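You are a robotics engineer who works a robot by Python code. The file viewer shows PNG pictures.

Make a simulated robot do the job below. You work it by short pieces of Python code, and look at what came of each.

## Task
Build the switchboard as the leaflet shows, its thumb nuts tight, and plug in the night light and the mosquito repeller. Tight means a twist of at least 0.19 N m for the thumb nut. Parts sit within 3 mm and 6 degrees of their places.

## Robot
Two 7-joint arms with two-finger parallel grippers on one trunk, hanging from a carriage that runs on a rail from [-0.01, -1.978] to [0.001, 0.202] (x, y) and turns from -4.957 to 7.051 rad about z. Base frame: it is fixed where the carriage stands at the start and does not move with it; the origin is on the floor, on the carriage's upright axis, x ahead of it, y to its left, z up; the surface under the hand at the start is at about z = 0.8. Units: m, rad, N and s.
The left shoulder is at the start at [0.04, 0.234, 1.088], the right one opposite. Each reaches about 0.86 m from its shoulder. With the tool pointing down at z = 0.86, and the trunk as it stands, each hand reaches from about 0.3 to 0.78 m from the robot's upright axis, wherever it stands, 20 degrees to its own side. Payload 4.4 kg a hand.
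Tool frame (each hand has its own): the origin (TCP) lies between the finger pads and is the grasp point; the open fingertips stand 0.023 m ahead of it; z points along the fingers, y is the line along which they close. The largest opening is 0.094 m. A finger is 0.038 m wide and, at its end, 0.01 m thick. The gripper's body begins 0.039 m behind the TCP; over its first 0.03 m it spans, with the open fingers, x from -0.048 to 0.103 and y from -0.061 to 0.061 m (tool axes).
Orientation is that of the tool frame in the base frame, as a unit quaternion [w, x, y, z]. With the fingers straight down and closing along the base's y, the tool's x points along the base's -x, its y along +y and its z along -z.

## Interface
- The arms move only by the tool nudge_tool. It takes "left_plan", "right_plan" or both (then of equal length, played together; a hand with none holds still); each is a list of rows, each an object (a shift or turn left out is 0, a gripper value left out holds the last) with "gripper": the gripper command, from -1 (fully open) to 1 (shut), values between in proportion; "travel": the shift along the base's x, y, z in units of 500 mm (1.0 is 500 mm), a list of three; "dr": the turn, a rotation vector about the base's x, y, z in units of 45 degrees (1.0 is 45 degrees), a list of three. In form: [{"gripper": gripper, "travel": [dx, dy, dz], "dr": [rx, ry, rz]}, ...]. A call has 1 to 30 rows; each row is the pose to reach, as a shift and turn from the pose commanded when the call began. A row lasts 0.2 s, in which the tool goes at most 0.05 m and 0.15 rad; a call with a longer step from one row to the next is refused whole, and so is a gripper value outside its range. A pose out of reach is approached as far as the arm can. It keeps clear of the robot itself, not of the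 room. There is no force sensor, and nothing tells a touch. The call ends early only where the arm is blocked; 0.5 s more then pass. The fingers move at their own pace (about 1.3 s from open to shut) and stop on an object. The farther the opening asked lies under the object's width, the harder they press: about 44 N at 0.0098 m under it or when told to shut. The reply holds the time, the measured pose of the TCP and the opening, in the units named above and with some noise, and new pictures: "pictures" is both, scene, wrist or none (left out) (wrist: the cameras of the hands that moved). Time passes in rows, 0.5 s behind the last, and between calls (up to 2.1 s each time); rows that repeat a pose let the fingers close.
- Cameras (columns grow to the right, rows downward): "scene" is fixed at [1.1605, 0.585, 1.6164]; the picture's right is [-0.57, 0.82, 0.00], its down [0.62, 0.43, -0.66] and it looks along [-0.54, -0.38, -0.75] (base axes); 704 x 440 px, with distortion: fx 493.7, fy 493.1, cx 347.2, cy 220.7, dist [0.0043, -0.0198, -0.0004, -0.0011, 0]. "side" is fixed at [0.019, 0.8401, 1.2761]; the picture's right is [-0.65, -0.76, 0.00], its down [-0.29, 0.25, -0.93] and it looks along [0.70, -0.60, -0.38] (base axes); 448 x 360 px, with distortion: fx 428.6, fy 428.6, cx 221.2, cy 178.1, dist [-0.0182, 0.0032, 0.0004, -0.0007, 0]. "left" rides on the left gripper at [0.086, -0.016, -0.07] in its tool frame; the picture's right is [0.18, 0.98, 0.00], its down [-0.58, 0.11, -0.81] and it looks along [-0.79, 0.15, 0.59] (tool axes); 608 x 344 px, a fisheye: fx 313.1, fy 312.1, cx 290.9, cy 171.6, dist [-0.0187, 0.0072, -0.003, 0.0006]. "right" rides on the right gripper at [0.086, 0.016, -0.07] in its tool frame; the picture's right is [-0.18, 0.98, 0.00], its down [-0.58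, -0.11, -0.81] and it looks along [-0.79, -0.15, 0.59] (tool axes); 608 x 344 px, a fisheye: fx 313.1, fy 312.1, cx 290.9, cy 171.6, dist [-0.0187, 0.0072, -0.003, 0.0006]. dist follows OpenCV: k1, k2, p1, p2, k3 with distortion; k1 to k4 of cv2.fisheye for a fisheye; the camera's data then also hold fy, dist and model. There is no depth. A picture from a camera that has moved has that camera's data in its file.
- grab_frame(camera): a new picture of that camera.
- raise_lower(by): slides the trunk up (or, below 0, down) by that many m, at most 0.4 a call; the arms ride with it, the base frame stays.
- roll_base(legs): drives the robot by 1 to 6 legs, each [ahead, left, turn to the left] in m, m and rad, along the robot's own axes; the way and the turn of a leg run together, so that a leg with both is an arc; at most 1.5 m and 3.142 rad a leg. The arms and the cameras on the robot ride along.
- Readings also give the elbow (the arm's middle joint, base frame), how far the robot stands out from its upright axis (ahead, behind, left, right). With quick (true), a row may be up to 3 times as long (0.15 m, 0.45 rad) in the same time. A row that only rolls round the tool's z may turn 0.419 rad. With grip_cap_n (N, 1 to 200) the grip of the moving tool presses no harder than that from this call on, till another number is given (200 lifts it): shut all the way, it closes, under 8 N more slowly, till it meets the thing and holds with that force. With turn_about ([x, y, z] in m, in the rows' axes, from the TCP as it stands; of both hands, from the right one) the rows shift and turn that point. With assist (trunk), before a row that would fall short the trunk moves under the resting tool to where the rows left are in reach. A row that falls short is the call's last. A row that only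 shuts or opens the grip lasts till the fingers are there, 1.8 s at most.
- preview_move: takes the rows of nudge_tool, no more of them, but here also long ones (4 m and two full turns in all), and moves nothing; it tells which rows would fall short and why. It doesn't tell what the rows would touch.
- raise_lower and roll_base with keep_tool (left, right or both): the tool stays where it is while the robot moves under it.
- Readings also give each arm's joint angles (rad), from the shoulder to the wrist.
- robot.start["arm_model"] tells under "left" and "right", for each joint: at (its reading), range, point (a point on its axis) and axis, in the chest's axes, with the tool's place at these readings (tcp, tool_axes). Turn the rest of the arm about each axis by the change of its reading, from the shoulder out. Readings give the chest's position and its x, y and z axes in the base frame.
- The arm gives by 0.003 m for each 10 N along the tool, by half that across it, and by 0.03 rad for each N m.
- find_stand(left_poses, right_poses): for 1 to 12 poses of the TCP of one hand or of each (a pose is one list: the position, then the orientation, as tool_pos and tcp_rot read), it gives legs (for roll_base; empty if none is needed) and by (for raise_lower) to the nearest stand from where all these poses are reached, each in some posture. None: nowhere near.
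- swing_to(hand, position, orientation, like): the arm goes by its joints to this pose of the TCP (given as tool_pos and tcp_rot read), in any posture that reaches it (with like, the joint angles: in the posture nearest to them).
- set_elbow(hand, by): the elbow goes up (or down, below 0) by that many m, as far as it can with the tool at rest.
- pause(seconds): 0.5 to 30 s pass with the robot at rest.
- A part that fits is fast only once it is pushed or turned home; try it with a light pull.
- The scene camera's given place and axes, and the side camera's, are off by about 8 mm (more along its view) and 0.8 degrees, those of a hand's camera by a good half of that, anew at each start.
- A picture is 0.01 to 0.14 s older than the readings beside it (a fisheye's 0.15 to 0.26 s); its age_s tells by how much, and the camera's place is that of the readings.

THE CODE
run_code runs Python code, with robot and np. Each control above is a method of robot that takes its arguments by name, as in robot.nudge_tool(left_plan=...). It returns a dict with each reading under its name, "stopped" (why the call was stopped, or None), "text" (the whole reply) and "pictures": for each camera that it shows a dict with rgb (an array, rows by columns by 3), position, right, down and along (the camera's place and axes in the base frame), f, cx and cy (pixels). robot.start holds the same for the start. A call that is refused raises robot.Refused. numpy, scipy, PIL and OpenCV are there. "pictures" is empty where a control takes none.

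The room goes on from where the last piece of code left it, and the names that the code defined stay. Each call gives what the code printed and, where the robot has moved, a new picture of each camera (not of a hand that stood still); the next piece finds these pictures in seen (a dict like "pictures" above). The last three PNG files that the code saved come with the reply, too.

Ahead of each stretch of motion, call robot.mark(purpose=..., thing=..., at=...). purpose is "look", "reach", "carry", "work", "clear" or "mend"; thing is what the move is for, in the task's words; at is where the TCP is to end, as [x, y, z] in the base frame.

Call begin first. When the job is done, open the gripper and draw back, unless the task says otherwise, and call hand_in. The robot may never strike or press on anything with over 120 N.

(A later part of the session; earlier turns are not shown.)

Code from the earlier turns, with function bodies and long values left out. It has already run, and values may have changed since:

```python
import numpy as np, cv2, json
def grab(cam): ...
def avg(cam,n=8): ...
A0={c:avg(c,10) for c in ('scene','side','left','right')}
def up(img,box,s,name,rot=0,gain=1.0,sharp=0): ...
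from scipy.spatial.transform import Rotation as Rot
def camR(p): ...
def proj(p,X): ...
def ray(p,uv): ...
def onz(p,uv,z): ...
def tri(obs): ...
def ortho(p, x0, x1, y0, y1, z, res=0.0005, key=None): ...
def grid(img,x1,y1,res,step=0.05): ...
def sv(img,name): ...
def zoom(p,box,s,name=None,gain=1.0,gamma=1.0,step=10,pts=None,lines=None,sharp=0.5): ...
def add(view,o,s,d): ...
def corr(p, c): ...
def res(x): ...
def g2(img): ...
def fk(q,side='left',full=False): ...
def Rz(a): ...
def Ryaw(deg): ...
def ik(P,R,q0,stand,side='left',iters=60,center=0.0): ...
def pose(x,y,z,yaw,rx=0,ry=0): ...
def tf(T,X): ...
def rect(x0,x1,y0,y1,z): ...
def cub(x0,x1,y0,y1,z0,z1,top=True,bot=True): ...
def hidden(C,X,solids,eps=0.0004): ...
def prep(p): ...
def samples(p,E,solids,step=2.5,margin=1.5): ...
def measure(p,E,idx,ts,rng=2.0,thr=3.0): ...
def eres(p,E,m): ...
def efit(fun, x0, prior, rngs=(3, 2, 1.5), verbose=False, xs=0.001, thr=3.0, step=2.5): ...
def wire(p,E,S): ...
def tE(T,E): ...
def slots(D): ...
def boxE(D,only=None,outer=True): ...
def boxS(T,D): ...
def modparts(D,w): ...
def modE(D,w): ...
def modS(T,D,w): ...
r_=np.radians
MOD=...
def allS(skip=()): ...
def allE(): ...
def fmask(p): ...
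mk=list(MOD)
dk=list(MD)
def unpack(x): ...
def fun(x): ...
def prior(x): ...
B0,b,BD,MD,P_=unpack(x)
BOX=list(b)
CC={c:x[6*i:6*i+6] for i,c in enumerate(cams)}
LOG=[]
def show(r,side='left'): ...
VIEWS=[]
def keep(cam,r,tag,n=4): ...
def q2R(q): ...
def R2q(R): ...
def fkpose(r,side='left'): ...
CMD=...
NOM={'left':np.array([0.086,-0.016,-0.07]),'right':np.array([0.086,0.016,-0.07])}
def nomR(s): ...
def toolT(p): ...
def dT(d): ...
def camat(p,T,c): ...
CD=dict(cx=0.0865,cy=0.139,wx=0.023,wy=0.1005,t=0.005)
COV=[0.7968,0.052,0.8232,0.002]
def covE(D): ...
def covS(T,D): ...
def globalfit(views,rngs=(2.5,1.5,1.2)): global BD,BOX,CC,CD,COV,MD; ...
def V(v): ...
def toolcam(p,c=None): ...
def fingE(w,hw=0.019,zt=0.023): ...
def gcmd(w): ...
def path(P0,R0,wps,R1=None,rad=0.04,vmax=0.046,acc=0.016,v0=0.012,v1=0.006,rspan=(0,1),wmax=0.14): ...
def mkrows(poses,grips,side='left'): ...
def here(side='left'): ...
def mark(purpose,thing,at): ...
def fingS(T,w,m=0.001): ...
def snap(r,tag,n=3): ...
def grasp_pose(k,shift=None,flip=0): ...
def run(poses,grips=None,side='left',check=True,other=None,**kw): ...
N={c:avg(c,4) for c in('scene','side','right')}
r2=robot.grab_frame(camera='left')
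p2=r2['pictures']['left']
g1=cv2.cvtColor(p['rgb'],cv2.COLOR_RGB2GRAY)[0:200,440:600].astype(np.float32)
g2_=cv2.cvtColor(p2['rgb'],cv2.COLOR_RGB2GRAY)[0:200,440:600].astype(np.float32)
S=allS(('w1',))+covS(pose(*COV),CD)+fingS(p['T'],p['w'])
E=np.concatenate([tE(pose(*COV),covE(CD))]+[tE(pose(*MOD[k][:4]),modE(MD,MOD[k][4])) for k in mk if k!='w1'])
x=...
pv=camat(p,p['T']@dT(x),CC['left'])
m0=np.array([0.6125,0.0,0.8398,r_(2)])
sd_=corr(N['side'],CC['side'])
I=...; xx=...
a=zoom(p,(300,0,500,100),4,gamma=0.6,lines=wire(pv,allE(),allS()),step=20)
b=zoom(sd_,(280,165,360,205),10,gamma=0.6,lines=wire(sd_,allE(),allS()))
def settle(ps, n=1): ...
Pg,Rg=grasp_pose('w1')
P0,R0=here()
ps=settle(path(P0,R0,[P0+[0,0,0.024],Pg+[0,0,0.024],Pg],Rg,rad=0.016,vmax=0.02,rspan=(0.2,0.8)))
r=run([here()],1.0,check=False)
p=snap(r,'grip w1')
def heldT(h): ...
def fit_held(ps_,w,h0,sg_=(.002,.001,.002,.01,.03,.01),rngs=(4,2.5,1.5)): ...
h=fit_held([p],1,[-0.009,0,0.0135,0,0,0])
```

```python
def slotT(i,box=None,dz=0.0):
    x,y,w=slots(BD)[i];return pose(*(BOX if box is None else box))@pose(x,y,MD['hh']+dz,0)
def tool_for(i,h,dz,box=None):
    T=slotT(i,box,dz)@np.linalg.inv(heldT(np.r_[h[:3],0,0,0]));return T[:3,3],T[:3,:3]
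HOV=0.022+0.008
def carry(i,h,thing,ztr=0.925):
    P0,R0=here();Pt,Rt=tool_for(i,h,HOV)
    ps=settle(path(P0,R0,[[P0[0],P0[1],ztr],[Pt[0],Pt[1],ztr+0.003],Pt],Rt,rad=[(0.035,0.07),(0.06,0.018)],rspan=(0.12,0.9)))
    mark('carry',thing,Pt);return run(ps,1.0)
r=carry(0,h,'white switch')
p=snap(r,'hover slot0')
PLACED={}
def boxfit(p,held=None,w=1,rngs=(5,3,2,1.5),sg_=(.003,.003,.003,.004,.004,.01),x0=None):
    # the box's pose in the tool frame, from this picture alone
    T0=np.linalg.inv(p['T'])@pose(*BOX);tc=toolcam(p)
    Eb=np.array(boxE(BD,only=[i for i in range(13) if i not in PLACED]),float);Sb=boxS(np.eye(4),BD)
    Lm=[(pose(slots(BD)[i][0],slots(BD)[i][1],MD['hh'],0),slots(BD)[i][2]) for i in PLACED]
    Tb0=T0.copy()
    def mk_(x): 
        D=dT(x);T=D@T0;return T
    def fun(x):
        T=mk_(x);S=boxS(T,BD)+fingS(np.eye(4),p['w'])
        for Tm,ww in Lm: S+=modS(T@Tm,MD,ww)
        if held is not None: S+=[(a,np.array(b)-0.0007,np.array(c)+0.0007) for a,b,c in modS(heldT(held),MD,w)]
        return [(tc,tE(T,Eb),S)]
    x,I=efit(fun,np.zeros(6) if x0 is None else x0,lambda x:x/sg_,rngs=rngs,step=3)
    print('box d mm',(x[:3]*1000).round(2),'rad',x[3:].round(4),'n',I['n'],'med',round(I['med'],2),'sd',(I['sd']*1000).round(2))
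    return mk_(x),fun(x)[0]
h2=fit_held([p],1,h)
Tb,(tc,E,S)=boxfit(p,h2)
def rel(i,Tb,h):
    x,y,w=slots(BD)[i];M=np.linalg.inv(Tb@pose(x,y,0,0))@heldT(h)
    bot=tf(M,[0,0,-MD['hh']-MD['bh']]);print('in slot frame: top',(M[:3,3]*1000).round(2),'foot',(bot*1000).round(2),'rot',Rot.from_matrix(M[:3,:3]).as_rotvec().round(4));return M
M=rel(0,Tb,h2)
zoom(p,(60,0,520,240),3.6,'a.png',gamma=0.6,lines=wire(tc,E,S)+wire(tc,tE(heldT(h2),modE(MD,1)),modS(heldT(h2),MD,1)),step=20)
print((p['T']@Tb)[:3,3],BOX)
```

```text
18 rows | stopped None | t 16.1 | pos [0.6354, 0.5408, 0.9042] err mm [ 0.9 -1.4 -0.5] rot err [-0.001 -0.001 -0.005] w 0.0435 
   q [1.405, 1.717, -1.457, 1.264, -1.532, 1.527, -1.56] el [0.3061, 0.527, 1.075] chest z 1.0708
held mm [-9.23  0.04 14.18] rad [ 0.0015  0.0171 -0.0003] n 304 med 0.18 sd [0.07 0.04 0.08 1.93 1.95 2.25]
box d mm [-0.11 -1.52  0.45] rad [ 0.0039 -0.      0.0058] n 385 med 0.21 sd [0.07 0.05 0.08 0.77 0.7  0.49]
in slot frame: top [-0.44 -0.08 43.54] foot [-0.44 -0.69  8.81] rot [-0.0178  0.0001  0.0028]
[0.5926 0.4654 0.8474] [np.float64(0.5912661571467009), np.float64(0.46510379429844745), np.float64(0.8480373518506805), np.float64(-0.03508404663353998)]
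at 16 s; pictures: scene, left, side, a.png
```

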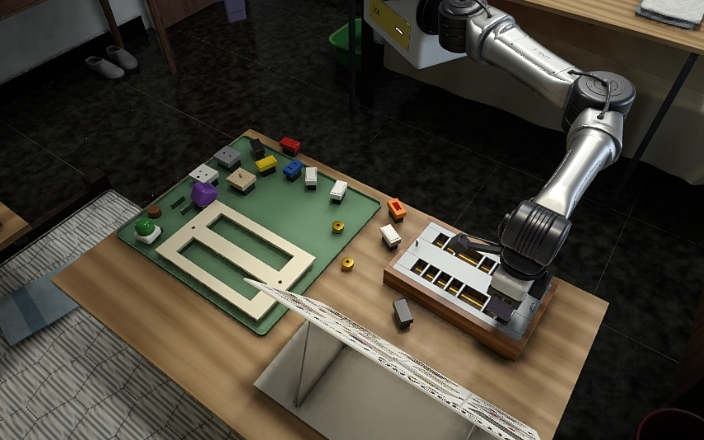

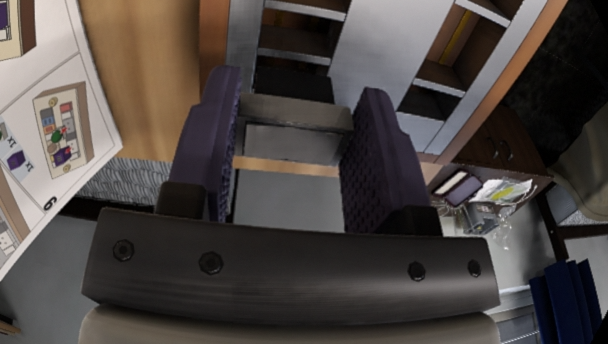

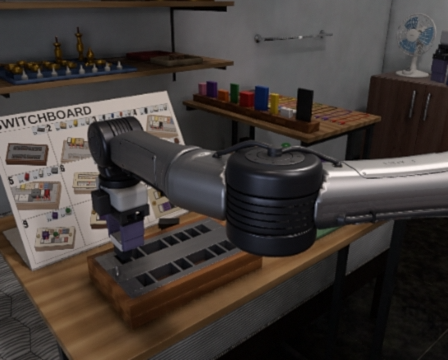

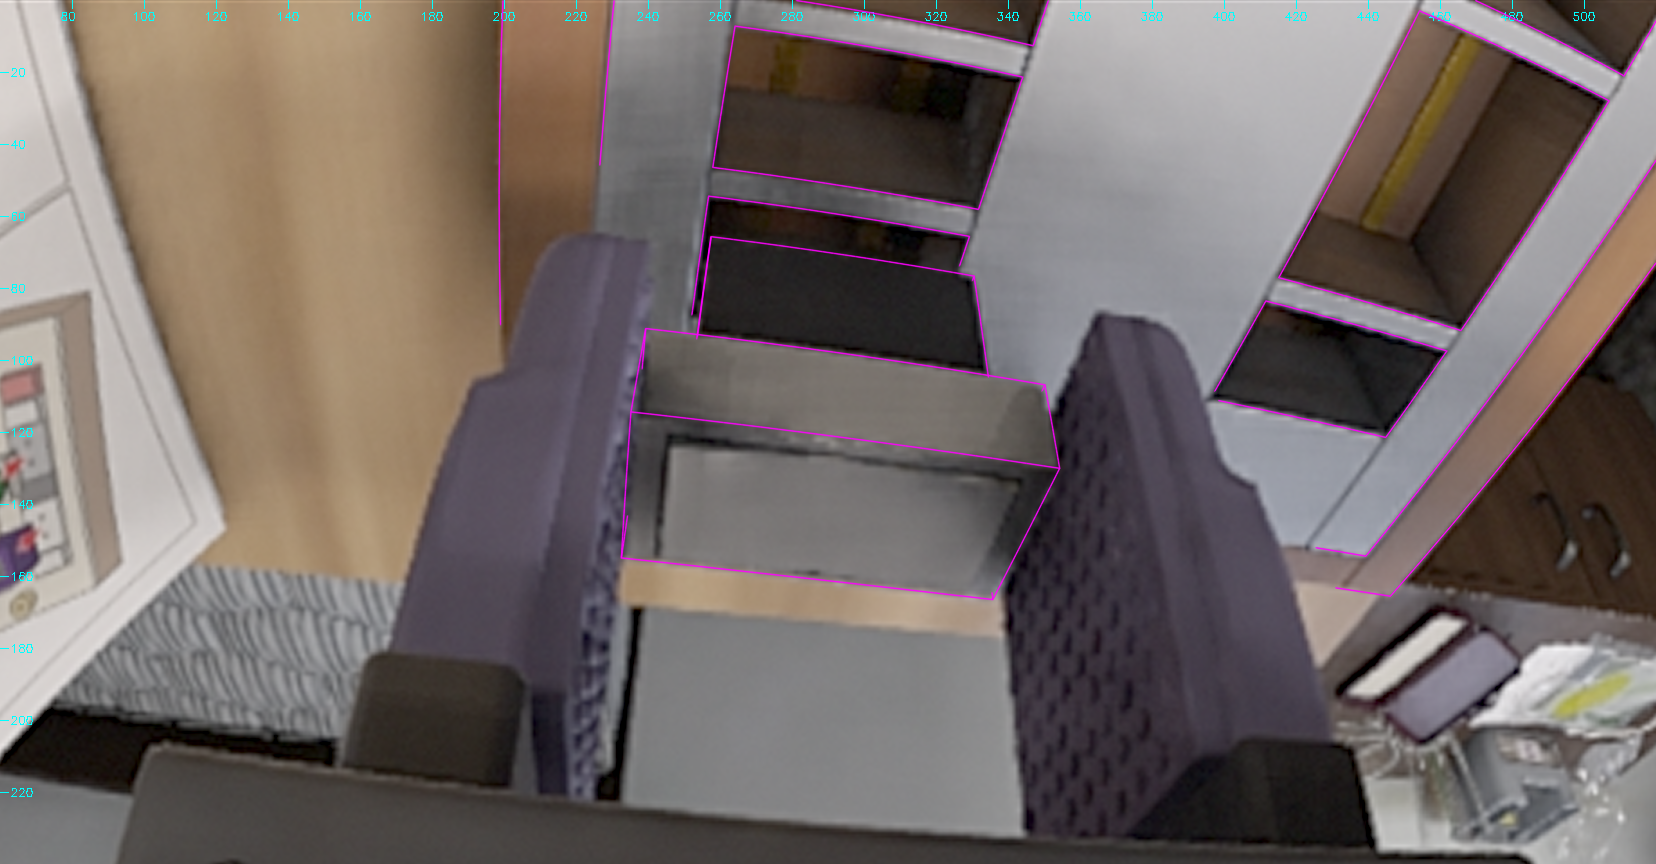

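```python
pg=[v for v in VIEWS if v['tag'] in('grip w1','hover slot0')];pa=[v for v in VIEWS if v['tag']=='around w1'][0]
x0=np.r_[h2[:3],[MD[k] for k in dk]]
def fun(x):
    D=dict(zip(dk,x[3:]));T=heldT(np.r_[x[:3],0,0,0])
    return [(toolcam(q),tE(T,modE(D,1)),modS(T,D,1)+fingS(np.eye(4),0.0465,0.0)) for q in [p]]
x,I=efit(fun,x0,lambda x:(x-x0)/np.array([.002]*3+[.0002,.0003,.0005,.0005,.0005,.0005]),rngs=(2,1.5),thr=1.5,step=2);print(x*1000,I['med'],I['sd']*1000)
# sizes from the near views of standing modules
vs=[v for v in VIEWS if v['tag'] in('hover w1','around w1','around w1 b')]
ks=['w3','blue','w2','yellow','red']
x0=np.r_[[MD[k] for k in dk],np.concatenate([MOD[k][:4] for k in ks]),np.concatenate([v['d'] for v in vs])]
S0=allS()+modS(pose(0.6357,0.0556,0.8398,0),MD,1)*0
def fun(x):
    D=dict(zip(dk,x[:6]));P=x[6:26].reshape(-1,4);dv=x[26:].reshape(-1,6)
    E=np.concatenate([tE(pose(*P[i]),modE(D,1)) for i in range(5)]+[tE(pose(*COV),covE(CD))])
    return [(camat(v,v['T']@dT(dv[i]),CC['left']),E,S0+covS(pose(*COV),CD)+fingS(v['T'],v['r']['left_width'])) for i,v in enumerate(vs)]
x,I=efit(fun,x0,lambda x:(x-x0)/np.r_[[.001]*6,[.001,.001,.0003,.02]*5,([.001]*3+[.002]*3)*3],rngs=(4,2,1.5),thr=2,step=2);print(x[:6]*1000,I['med'],I['sd'][:6]*1000,x[26:].reshape(-1,6))
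zoom(p,(0,0,130,290),5,'a.png',gamma=0.9,step=0)
```

```text
[-9.2087  0.069  14.1864 44.7685 23.8014 13.1423 33.5491 19.0743 22.1204] 0.16801719694781825 [0.3668 0.0733 0.3249 0.1727 0.1145 0.0852 0.1627 0.329  0.2559]
[44.5302 24.0085 13.2788 33.5313 18.6365 22.1322] 0.11969469615412445 [0.0815 0.0446 0.0363 0.0812 0.0882 0.1055] [[-0.0005 -0.0001  0.0009  0.0009  0.0036 -0.0009]
 [-0.0008 -0.0009 -0.0036  0.0012  0.0035 -0.0003]
 [-0.0007 -0.0005 -0.0006  0.002   0.0005 -0.0002]]
at 16 s; pictures: a.png
```

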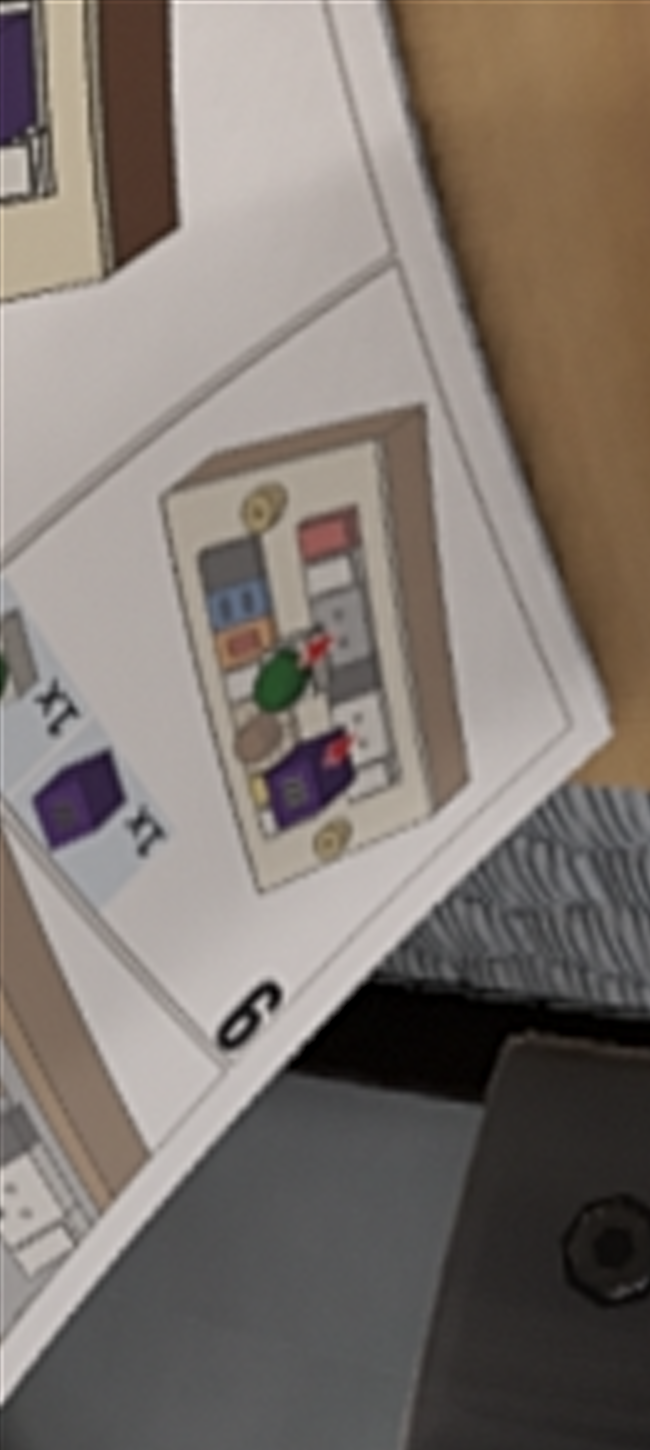

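```python
MD.update(L=0.0446,W=0.0240,hh=0.0132,bl=0.0335,bw=0.0188,bh=0.0221)
for v in VIEWS:
    if v['cam']!='left': continue
    rr=v['r'];R1=camR(v).T@nomR('left');Pc=v['position']-R1@NOM['left'];Pt=np.array(rr['left_tool_pos']);Pf,Rf=fkpose(rr)
    c=v.get('cmd');Rt=q2R(rr['left_tcp_rot'])
    print(v['tag'].ljust(12),'tool',Pt,'cam-tool',((Pc-Pt)*1000).round(1),'fk-tool',((Pf-Pt)*1000).round(1),'cmd-tool',None if c is None else ((c[0]-Pt)*1000).round(1),'rot cam',(Rot.from_matrix(R1@Rt.T).as_rotvec()*1000).round(1),'fk',(Rot.from_matrix(Rf@Rt.T).as_rotvec()*1000).round(1))
h2=fit_held([p],1,np.r_[h2[:3],0,0,0],sg_=(.002,.001,.002,.003,.004,.003))
M=rel(0,Tb,h2)
```

```text
start        tool [0.4348 0.3724 1.1093] cam-tool [1.5 0.3 1.4] fk-tool [1.2 2.  0.8] cmd-tool None rot cam [-2.1 -0.1 -0.9] fk [-2.4 -0.9 -0.4]
turned       tool [0.561  0.1178 1.1097] cam-tool [-0.2  0.6  1.4] fk-tool [0.7 2.1 0.5] cmd-tool None rot cam [1.3 0.3 0.1] fk [-0.5 -0.7  0.4]
hover w1     tool [0.6354 0.0431 0.9303] cam-tool [0.2 1.6 2.2] fk-tool [1.1 0.2 0.6] cmd-tool None rot cam [-0.7  1.7  1.7] fk [-2.8 -1.1  1.9]
around w1    tool [0.6355 0.0463 0.853 ] cam-tool [-0.3  0.6  1.4] fk-tool [1.1 0.8 0.3] cmd-tool [0.2 0.3 0.3] rot cam [-1.8 -0.   1.5] fk [-2.1 -0.7  0.6]
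around w1 b  tool [ 0.6123 -0.0094  0.8535] cam-tool [ 1.3  1.1 -0.3] fk-tool [ 0.3 -0.1  0.3] cmd-tool [ 0.1  0.5 -0.4] rot cam [ 2.1 -0.5  0.4] fk [ 2.6 -0.3  0.5]
grip w1      tool [ 0.6123 -0.0093  0.8535] cam-tool [ 1.3  1.  -0.3] fk-tool [ 0.4  1.  -0.7] cmd-tool [ 0.1  0.4 -0.4] rot cam [ 2.  -0.5  0.4] fk [3.7 1.4 2.5]
hover slot0  tool [0.6354 0.5408 0.9042] cam-tool [-0.7  2.2  2.3] fk-tool [-1.2  1.4  0.1] cmd-tool [-0.9  1.4  0.5] rot cam [ 1.4 -2.   2.3] fk [ 0.6 -1.6  2.2]
held mm [-9.57  0.25 14.45] rad [ 0.0018  0.0063 -0.0014] n 301 med 0.19 sd [0.07 0.04 0.07 1.55 1.77 1.77]
in slot frame: top [-0.65  0.26 43.26] foot [-0.65  0.02  7.96] rot [-0.007  -0.0002  0.0038]
at 16 s; pictures: none, as the robot has not moved
```

```python
def insert(M,thing,extra=0.002,yawfix=True,**kw):
    P0,R0=here();Rb=Rz(BOX[3]);foot=tf(M,[0,0,-MD['hh']-MD['bh']]);mid=0.7*foot+0.3*M[:3,3]
    d=Rb@np.array([-mid[0],-mid[1],0]);dz=M[2,3]-MD['hh'];yaw=-Rot.from_matrix(M[:3,:3]).as_rotvec()[2] if yawfix else 0
    R1=Rz(yaw)@R0;hh_=R0@np.r_[HELD[:2],0];d=d+hh_-Rz(yaw)@hh_
    zs=[min(0.003,foot[2]*0.4),foot[2]-0.001,foot[2]+0.003,foot[2]+0.010,foot[2]+0.017,dz-0.001,dz+extra,dz+extra]
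    ps=[(P0+d+[0,0,-z],R1) for z in zs]
    mark('carry',thing,P0+d+[0,0,-dz]);print('shift',(d*1000).round(2),'down',round(dz*1000,1));return run(ps,1.0,**kw)
HELD=h2
r=insert(M,'white switch',extra=0.002)
p=snap(r,'in slot0')
def fit_in(p,h,w):
    # held module, with its body hidden by the box
    h0=np.array(h,float)
    def fun(x):
        T=heldT(x);(a,b),_=modparts(MD,w);return [(toolcam(p),tE(T,cub(a[0],b[0],a[1],b[1],a[2],b[2])),modS(T,MD,w)+fingS(np.eye(4),p['w']+0.003,0.0))]
    x,I=efit(fun,h0,lambda x:(x-h0)/np.array([.0005,.0005,.002,.003,.004,.003]),rngs=(3,2,1.5),thr=1.5,step=2)
    print('held mm',(x[:3]*1000).round(2),'rad',x[3:].round(4),'n',I['n'],'med',round(I['med'],2));return x
h3=fit_in(p,h2,1)
Tb,(tc,E,S)=boxfit(p,h3);M=rel(0,Tb,h3)
zoom(p,(160,0,460,200),5.5,'a.png',gamma=0.6,lines=wire(tc,E,S),step=20)
```

```text
shift [ 0.61 -0.11  0.  ] down 30.1
8 rows | stopped None | t 17.8 | pos [0.6351, 0.5436, 0.8771] err mm [0.  1.5 4.5] rot err [ 0.001 -0.004  0.002] w 0.0435 
   q [1.363, 1.709, -1.51, 1.257, -1.501, 1.44, -1.562] el [0.3127, 0.5247, 1.0775] chest z 1.0712
held mm [-9.31  0.43 14.02] rad [ 0.005   0.0106 -0.0035] n 233 med 0.18
box d mm [-1.21  0.12  2.09] rad [0.0034 0.0013 0.001 ] n 482 med 0.26 sd [0.04 0.03 0.05 0.48 0.41 0.42]
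in slot frame: top [ 0.75  0.37 17.4 ] foot [  0.93   0.13 -17.9 ] rot [-0.0067 -0.0052  0.0035]
at 18 s; pictures: scene, left, side, a.png
```

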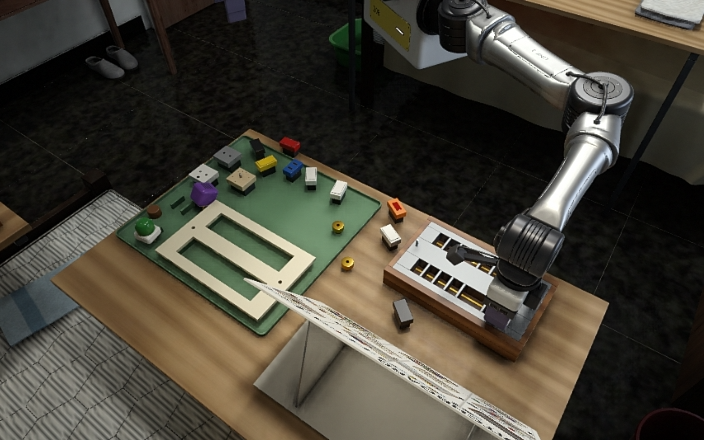

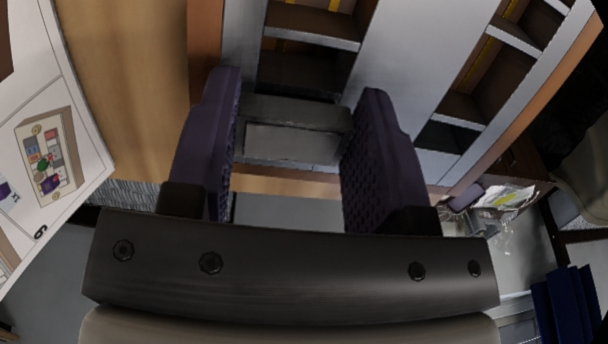

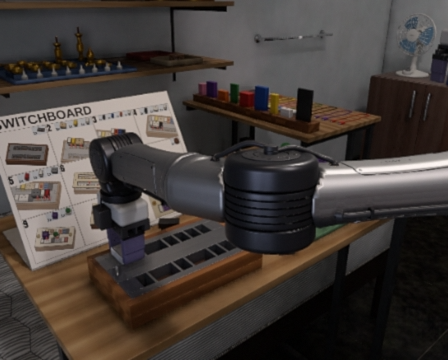

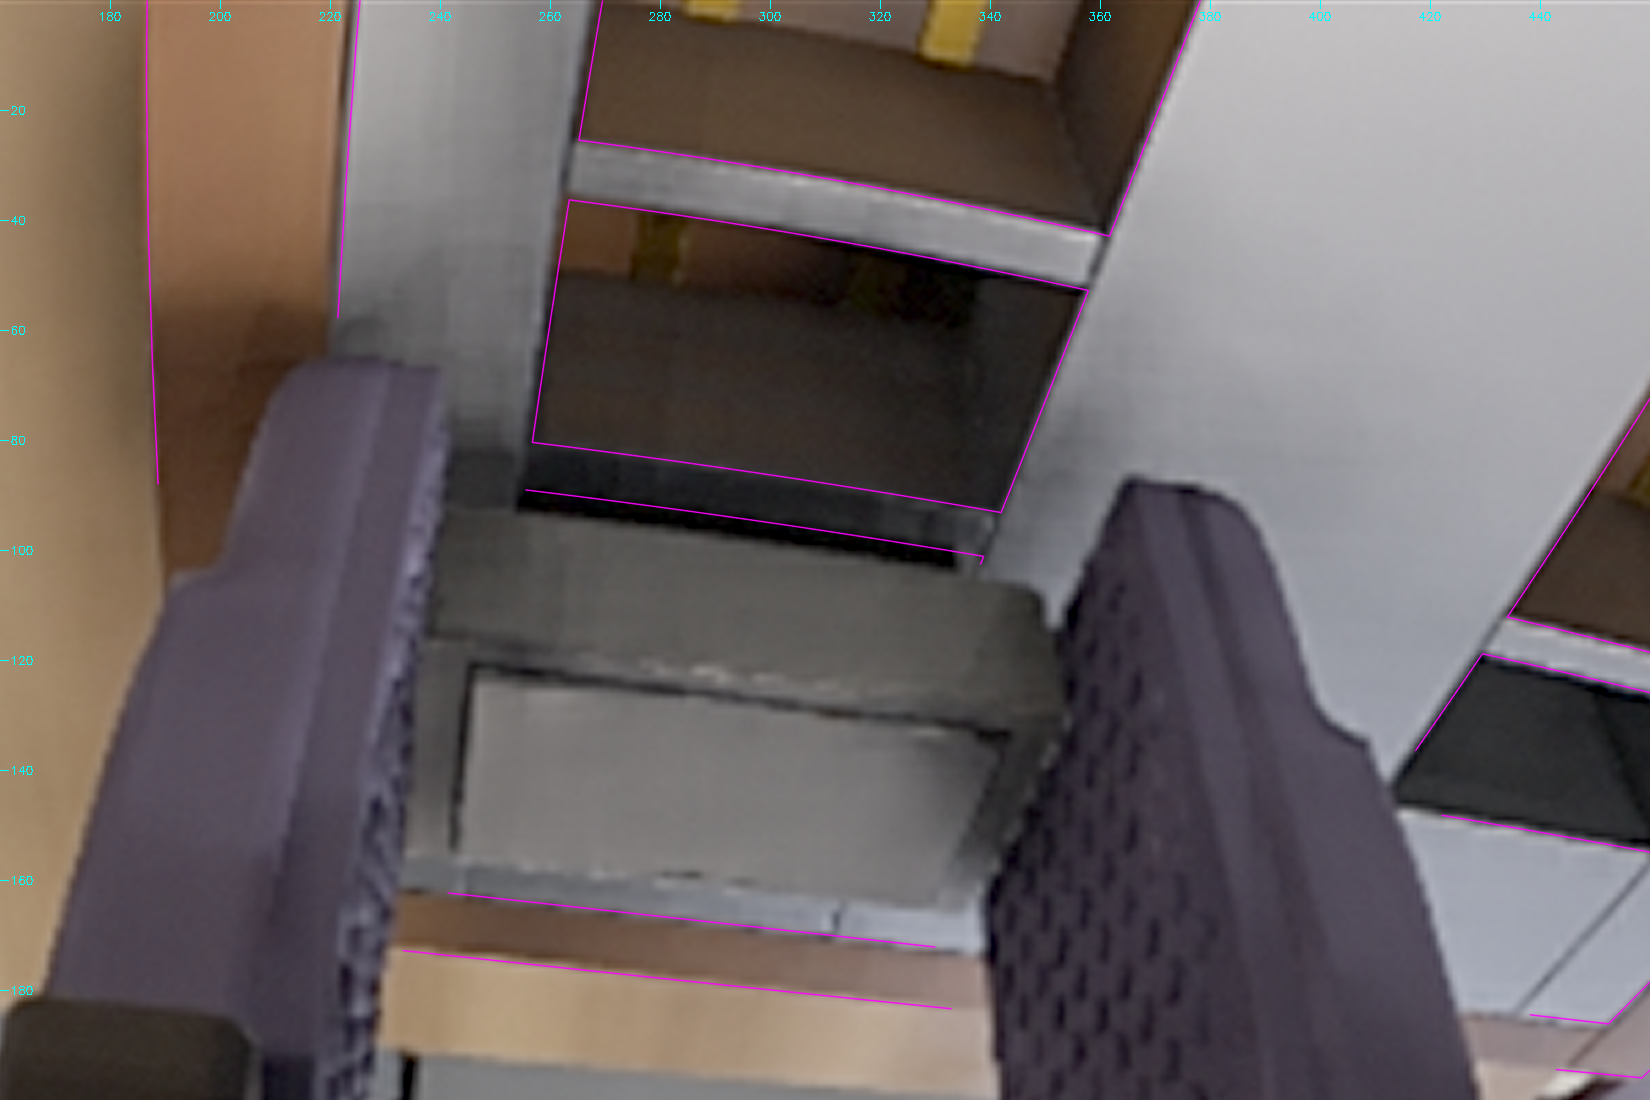

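```python
P0,R0=here();d=np.array([-0.0005,0,0])
mark('work','white switch',P0)
r=run([(P0+d+[0,0,-0.002],R0),(P0+d+[0,0,-0.004],R0),(P0+d+[0,0,-0.004],R0)],1.0)
p=snap(r,'in slot0 b')
h3=fit_in(p,h2,1)
Tb,(tc,E,S)=boxfit(p,h3);M=rel(0,Tb,h3)
zoom(p,(160,0,460,200),5.5,'a.png',gamma=0.6,lines=wire(tc,E,S),step=20)
```

```text
3 rows | stopped None | t 18.5 | pos [0.6347, 0.543, 0.8744] err mm [0.1 0.9 5.8] rot err [ 0.     0.    -0.001] w 0.0435 
   q [1.36, 1.709, -1.513, 1.255, -1.494, 1.436, -1.564] el [0.3112, 0.5244, 1.0798] chest z 1.0713
held mm [-9.21  0.43 13.92] rad [ 0.0059  0.0104 -0.0043] n 228 med 0.19
box d mm [-0.49 -0.14  0.34] rad [0.0003 0.0004 0.0059] n 462 med 0.24 sd [0.04 0.03 0.04 0.43 0.4  0.39]
in slot frame: top [ 0.64  0.65 13.34] foot [  0.86   0.27 -21.95] rot [-0.0107 -0.0061  0.0073]
at 19 s; pictures: scene, side, a.png
```

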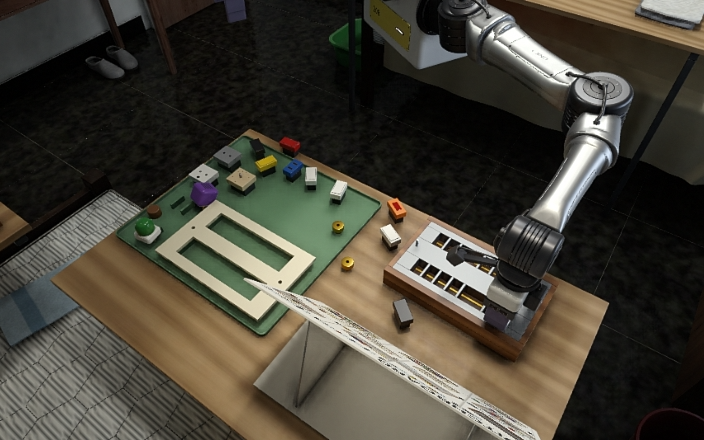

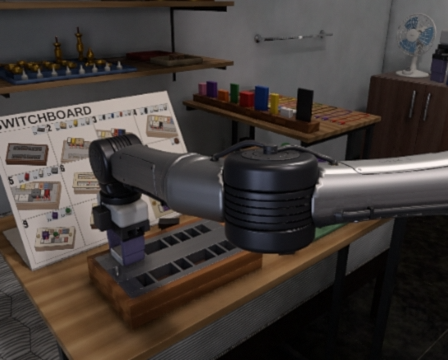

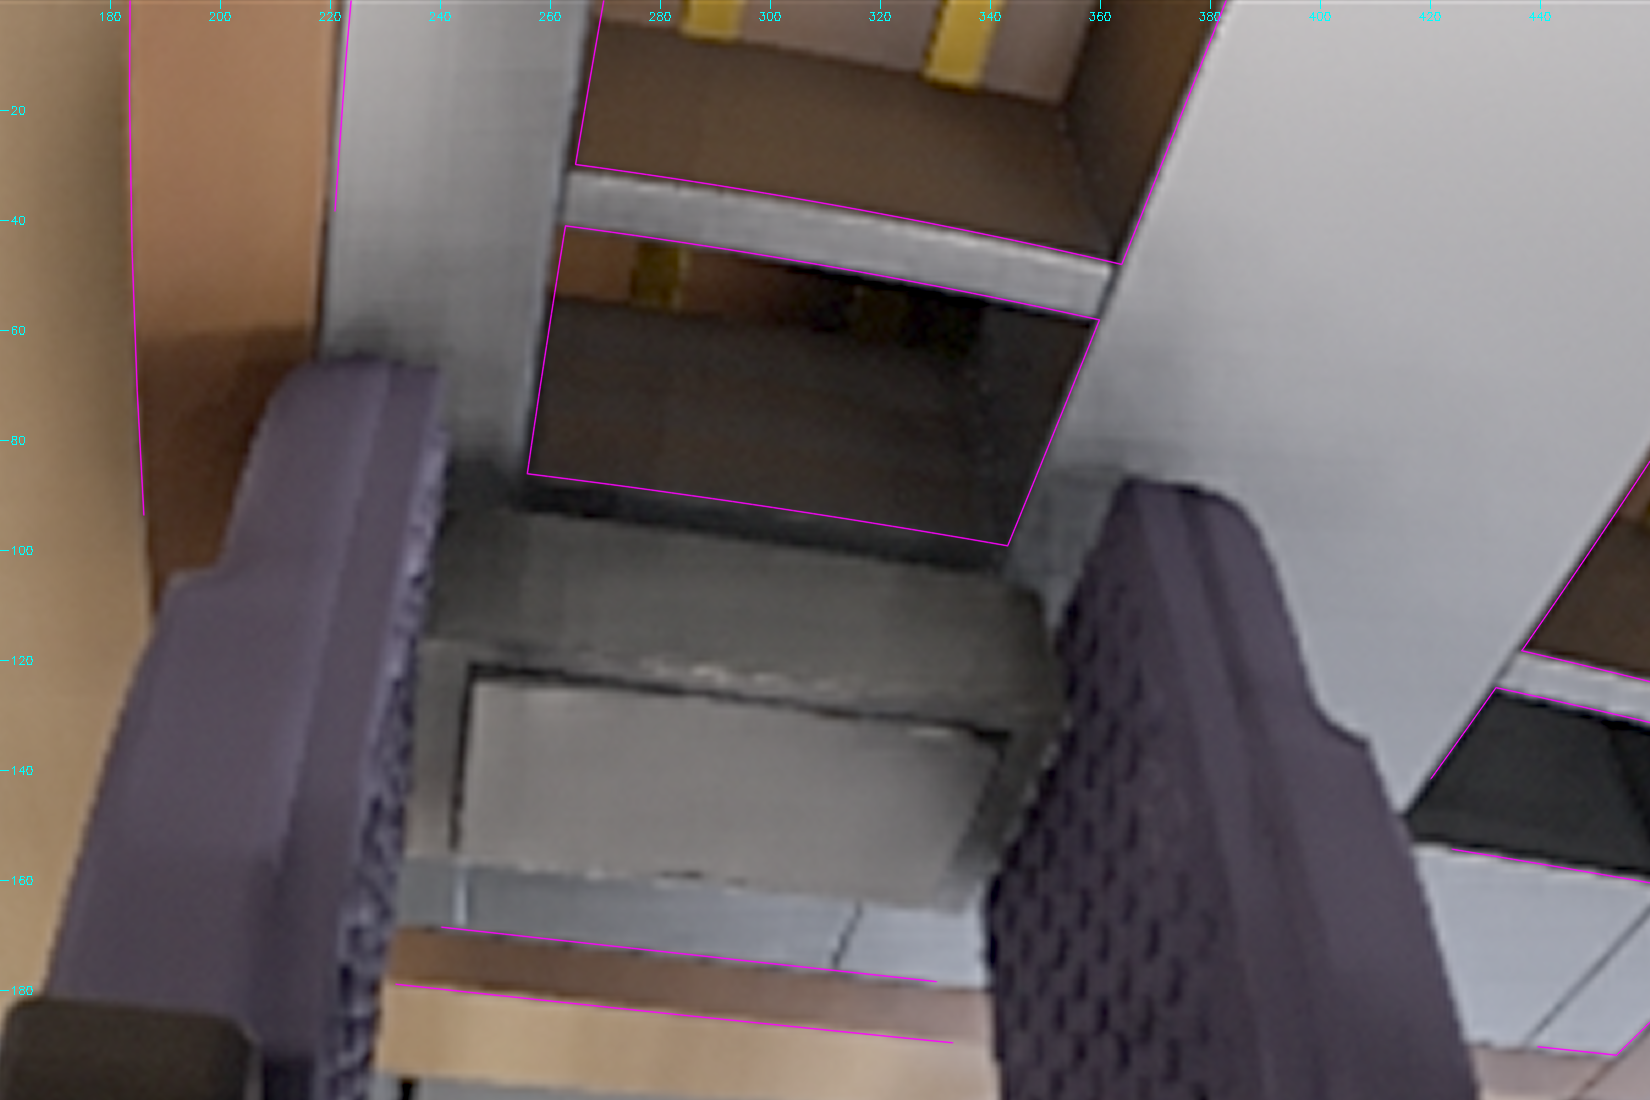

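```python
P0,R0=here()
mark('work','white switch',P0+[0,0,0.008])
r=run([(P0+[0,0,0.005],R0),(P0+[0,0,0.008],R0),(P0+[0,0,0.008],R0),(P0+[0,0,0.008],R0)],1.0)
p=snap(r,'pull slot0')
h3=fit_in(p,h2,1)
Tb,(tc,E,S)=boxfit(p,h3);M=rel(0,Tb,h3)
zoom(p,(160,0,460,200),4,'a.png',gamma=0.6,lines=wire(tc,E,S),step=20)
```

```text
4 rows | stopped None | t 19.4 | pos [0.6345, 0.5429, 0.8745] err mm [-0.1  0.8 -2.1] rot err [ 0.003 -0.003 -0.001] w 0.0435 
   q [1.358, 1.707, -1.508, 1.255, -1.499, 1.436, -1.564] el [0.3112, 0.5244, 1.0798] chest z 1.071
held mm [-9.26  0.47 13.97] rad [ 0.0056  0.0103 -0.003 ] n 227 med 0.18
box d mm [-0.61 -0.09  0.29] rad [ 0.0026 -0.0013  0.0056] n 465 med 0.26 sd [0.04 0.03 0.04 0.44 0.4  0.4 ]
in slot frame: top [ 0.55  0.61 13.34] foot [  0.77   0.3  -21.96] rot [-0.0087 -0.0061  0.0048]
at 19 s; pictures: scene, side, a.png
```

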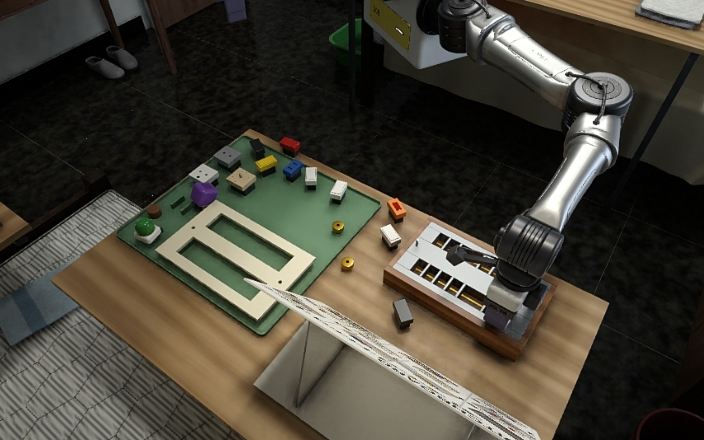

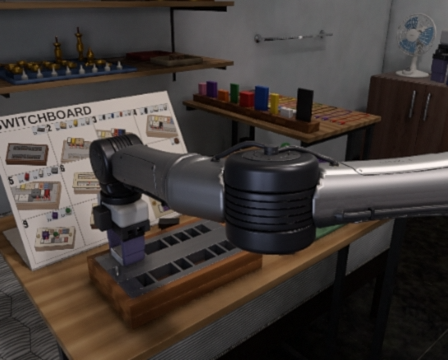

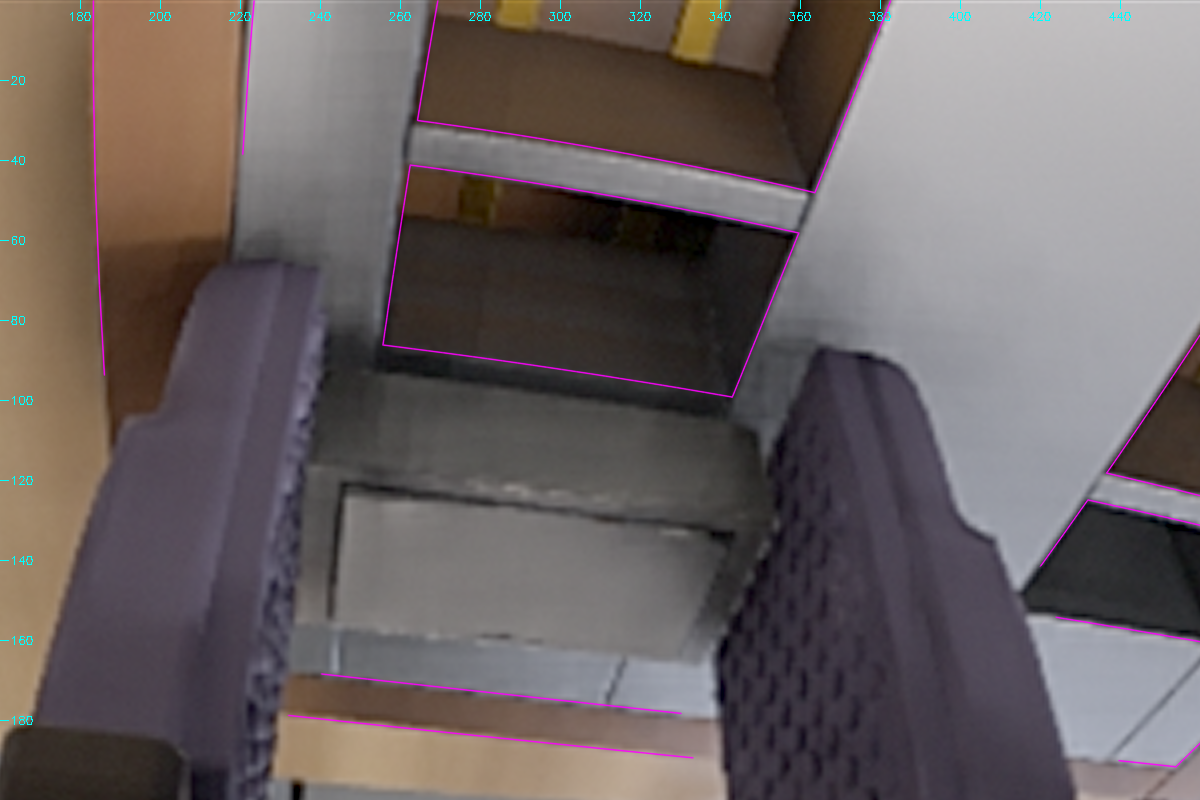

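```python
def polydist(A,B):
    def sd(p,a,b):
        t=np.clip((p-a)@(b-a)/((b-a)@(b-a)),0,1);return np.linalg.norm(p-a-t*(b-a))
    if cv2.intersectConvexConvex((A*1000).astype(np.float32),(B*1000).astype(np.float32))[0]>0: return -1e-3
    return min(min(sd(p,Q[i],Q[(i+1)%len(Q)]) for p in Pp for i in range(len(Q))) for Pp,Q in((A,B),(B,A)))
def rpoly(T,x0,x1,y0,y1): return tf(T,[(x0,y0,0),(x1,y0,0),(x1,y1,0),(x0,y1,0)])[:,:2]
def Tof(P,R): T=np.eye(4);T[:3,:3]=R;T[:3,3]=P;return T
def clearance(k,Pg,Rg,w=0.058,th=0.011):
    T=Tof(Pg,Rg);F=[rpoly(T,-0.019,0.019,w/2,w/2+th),rpoly(T,-0.019,0.019,-w/2-th,-w/2)];out={}
    O={n:rpoly(pose(*m[:4]),-0.0223,0.0223,-0.012-0.0125*(m[4]-1),0.012+0.0125*(m[4]-1)) for n,m in MOD.items() if n!=k and n not in PLACED.values()}
    O['box']=rpoly(pose(*BOX),-0.085,0.085,-0.138,0.138)
    for n,Q in O.items():
        d=min(polydist(f,Q) for f in F)
        if d<0.012: out[n]=round(d*1000,1)
    return out
def placed(i,k):
    PLACED[i]=k;T=slotT(i);MOD[k]=list(T[:3,3])+[BOX[3],MOD[k][4]]
def refit_mod(k,views,rngs=(4,2.5,1.5),sg_=(.003,.003,.0007,.05),setit=True):
    m=np.array(MOD[k][:4]);w=MOD[k][4];S0=allS((k,))+covS(pose(*COV),CD)
    L=[(V(v),S0+(fingS(v['T'],v['w']) if 'w' in v else [])) for v in views]
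    x,I=efit(lambda x:[(q,tE(pose(*x),modE(MD,w)),S+modS(pose(*x),MD,w)) for q,S in L],m,lambda x:(x-m)/sg_,rngs=rngs,thr=1.5,step=2)
    print(k,'moved mm',((x-m)[:3]*1000).round(1),'deg',np.degrees(x[3]-m[3]).round(2),'n',I['n'],'med',round(I['med'],2))
    if setit: MOD[k]=list(x)+[w]
    return x
NAME={'w1':'white switch','w2':'white switch','w3':'white switch','w4':'white switch','yellow':'yellow switch','dim':'dimmer module','orange':'orange module','blue':'blue module','k1':'black module','k2':'black module','red':'red switch','gsock':'grey socket','wsock':'white socket'}
def leave_and_reach(prev,Pg,Rg,thing,wopen=0.058,ztr=0.915,wrel=0.055,dz=0.0):
    P0,R0=here();Pn=np.array(LOG[-1]['left_tool_pos']);Ps=np.r_[P0[:2],Pn[2]]
    mark('clear',prev,Ps+[0,0,0.02])
    run([(Ps,R0),(Ps,R0)],[1.0 if abs(Ps[2]-P0[2])>0.003 else gcmd(wrel),gcmd(wrel)],check=False)
    ps=settle(path(Ps,R0,[[Ps[0],Ps[1],ztr+0.005],[Pg[0],Pg[1],ztr],Pg+[0,0,dz]],Rg,rad=[(0.025,0.06),(0.06,0.03)],rspan=(0.1,0.85)))
    mark('reach',thing,Pg);return run(ps,[gcmd(wrel)]*3+[gcmd(wopen)]*(len(ps)-3))
def check_scene(keys):
    s=avg('scene',2);s['cam']='scene';prep(s);return s
placed(0,'w1')
refit_mod('yellow',[v for v in VIEWS if v['tag']=='around w1 b']+[A0['scene'],A0['side']])
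Pg,Rg=grasp_pose('yellow');print(Pg,clearance('yellow',Pg,Rg))
s=check_scene(0);refit_mod('yellow',[s],setit=False)
r=leave_and_reach('white switch',Pg,Rg,'yellow switch')
p=snap(r,'around yellow')
def around(p,k):
    w=MOD[k][4];M0=np.linalg.inv(Tof(p['cmd'][0],p['cmd'][1]))@pose(*MOD[k][:4])
    h0=np.r_[M0[:3,3],0,0,Rot.from_matrix(M0[:3,:3]@Ryaw(90)).as_rotvec()[2]]
    if abs(h0[5])>2: h0[5]-=np.sign(h0[5])*np.pi
    def fun(h):
        T=heldT(h);return [(toolcam(p),tE(T,modE(MD,w)),modS(T,MD,w)+fingS(np.eye(4),p['w'],0.0005))]
    h,I=efit(fun,h0,lambda h:(h-h0)/np.array([.003,.003,.001,.003,.003,.05]),rngs=(6,4,2.5,1.5),thr=1.5,step=2)
    print('around: mm',(h[:3]*1000).round(2),'rad',h[3:].round(4),'n',I['n'],'med',round(I['med'],2))
    zoom(p,(160,0,460,220),4,'a.png',gamma=0.55,lines=wire(*fun(h)[0]),step=20);return h
h=around(p,'yellow')
```

```text
yellow moved mm [-1.2 -0.6 -0.5] deg 0.18 n 228 med 0.14
[ 0.5594 -0.0736  0.8528] {'dim': np.float64(9.7)}
yellow moved mm [ 0.6 -0.3 -0. ] deg -0.56 n 50 med 0.12
2 rows | stopped None | t 20.3 | pos [0.6342, 0.5415, 0.8744] err mm [-0.4 -0.6 -0.1] rot err [-0.001 -0.001  0.002] w 0.0548 
   q [1.356, 1.709, -1.506, 1.257, -1.497, 1.44, -1.566] el [0.3112, 0.5244, 1.0798] chest z 1.0719
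19 rows | stopped None | t 24.6 | pos [0.5588, -0.0745, 0.8523] err mm [-0.6 -0.9 -0.5] rot err [0.002 0.001 0.003] w 0.0576 
   q [1.386, 0.747, -1.47, 1.782, -1.709, 1.578, -0.405] el [0.5154, 0.2474, 1.0197] chest z 1.0687
around: mm [-9.73 -0.25 13.25] rad [-0.0029  0.0055  0.0036] n 251 med 0.14
at 25 s; pictures: scene, left, side, a.png
```

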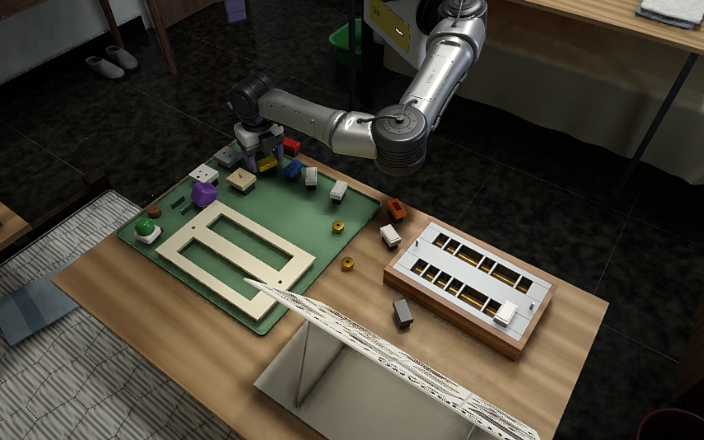

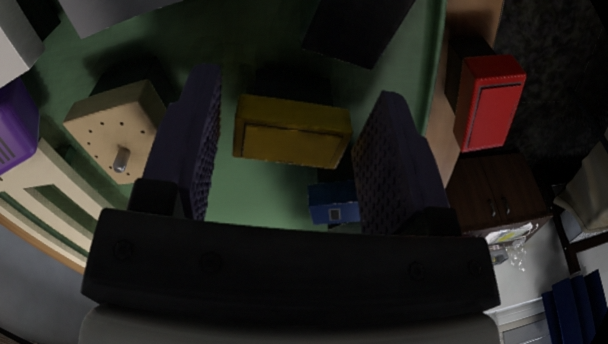

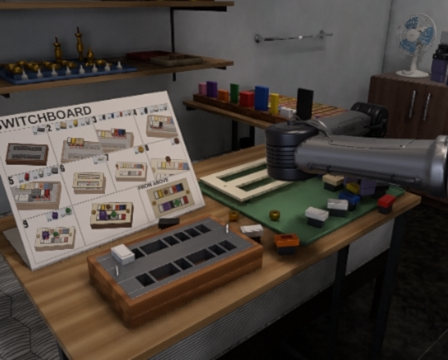

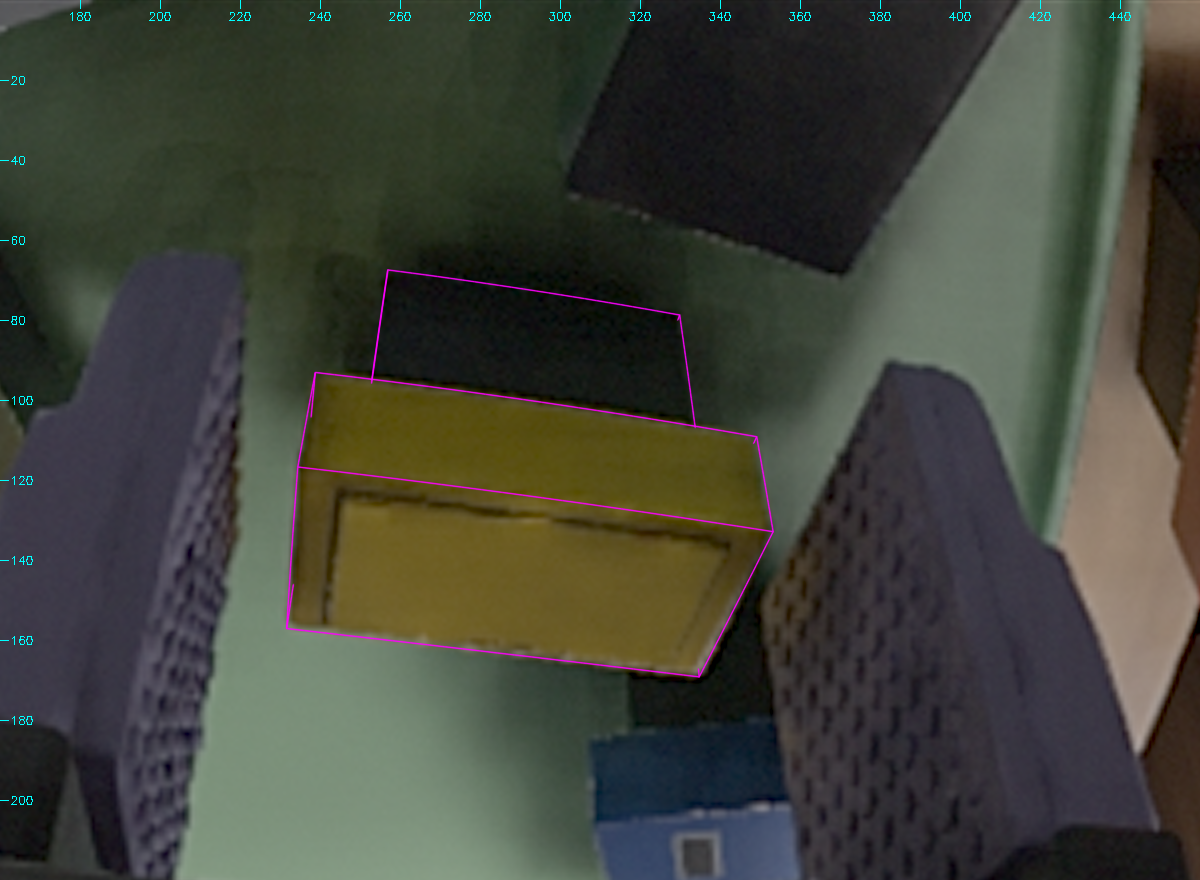

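```python
def grip_carry(k,i,h):
    global HELD
    w=MOD[k][4];P0,R0=here()
    mark('reach',NAME[k],P0)
    if abs(h[1]-0.0)>0.0012 or abs(h[5])>0.025:
        R1=R0@Rz(h[5]);P1=P0+R0@np.array([0,h[1],0]);r=run([(P1,R1),(P1,R1)],[CMD['left'][2],1.0],check=False)
    else: r=run([here()],1.0,check=False)
    assert 0.0415<r['left_width']<0.0455,r['left_width']
    h0=np.array([h[0],0.0002,h[2]+0.0004,0,0,0])
    r=carry(i,h0,NAME[k]);p=snap(r,'hover slot%d'%i)
    HELD=fit_held([p],w,h0,sg_=(.002,.0007,.001,.003,.004,.003))
    Tb,(tc,E,S)=boxfit(p,HELD,w);M=rel(i,Tb,HELD)
    print('box by commanded pose',(Tof(*here())@Tb)[:3,3],'vs',np.array(BOX[:3]))
    zoom(p,(140,0,480,200),4,'a.png',gamma=0.55,lines=wire(tc,E,S)+wire(tc,tE(heldT(HELD),modE(MD,w)),modS(heldT(HELD),MD,w)),step=20)
    p['Tb']=Tb;p['h']=HELD
    return M
M=grip_carry('yellow',1,h)
```

```text
1 rows | stopped None | t 25.9 | pos [0.5588, -0.0745, 0.8523] err mm [-0.6 -0.9 -0.5] rot err [0.002 0.001 0.003] w 0.0438 
   q [1.386, 0.747, -1.47, 1.782, -1.709, 1.578, -0.405] el [0.5174, 0.2497, 1.0202] chest z 1.0687
18 rows | stopped None | t 29.8 | pos [0.6331, 0.5166, 0.9045] err mm [-0.1  0.2 -0.4] rot err [-0.001  0.001 -0.002] w 0.0438 
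   q [1.311, 1.723, -1.37, 1.347, -1.518, 1.524, -1.478] el [0.3078, 0.5269, 1.0798] chest z 1.0675
held mm [-9.77  0.15 13.76] rad [-0.0012  0.0098 -0.0001] n 302 med 0.18 sd [0.08 0.04 0.08 1.69 1.79 1.89]
box d mm [-0.95 -1.55  1.2 ] rad [-0.003   0.0018  0.0007] n 390 med 0.23 sd [0.07 0.05 0.07 0.71 0.65 0.59]
in slot frame: top [-1.35 -1.02 44.4 ] foot [-1.31 -1.35  9.11] rot [-0.0093 -0.0012 -0.0013]
box by commanded pose [0.5927 0.466  0.8468] vs [0.5913 0.4651 0.848 ]
at 30 s; pictures: scene, left, side, a.png
```

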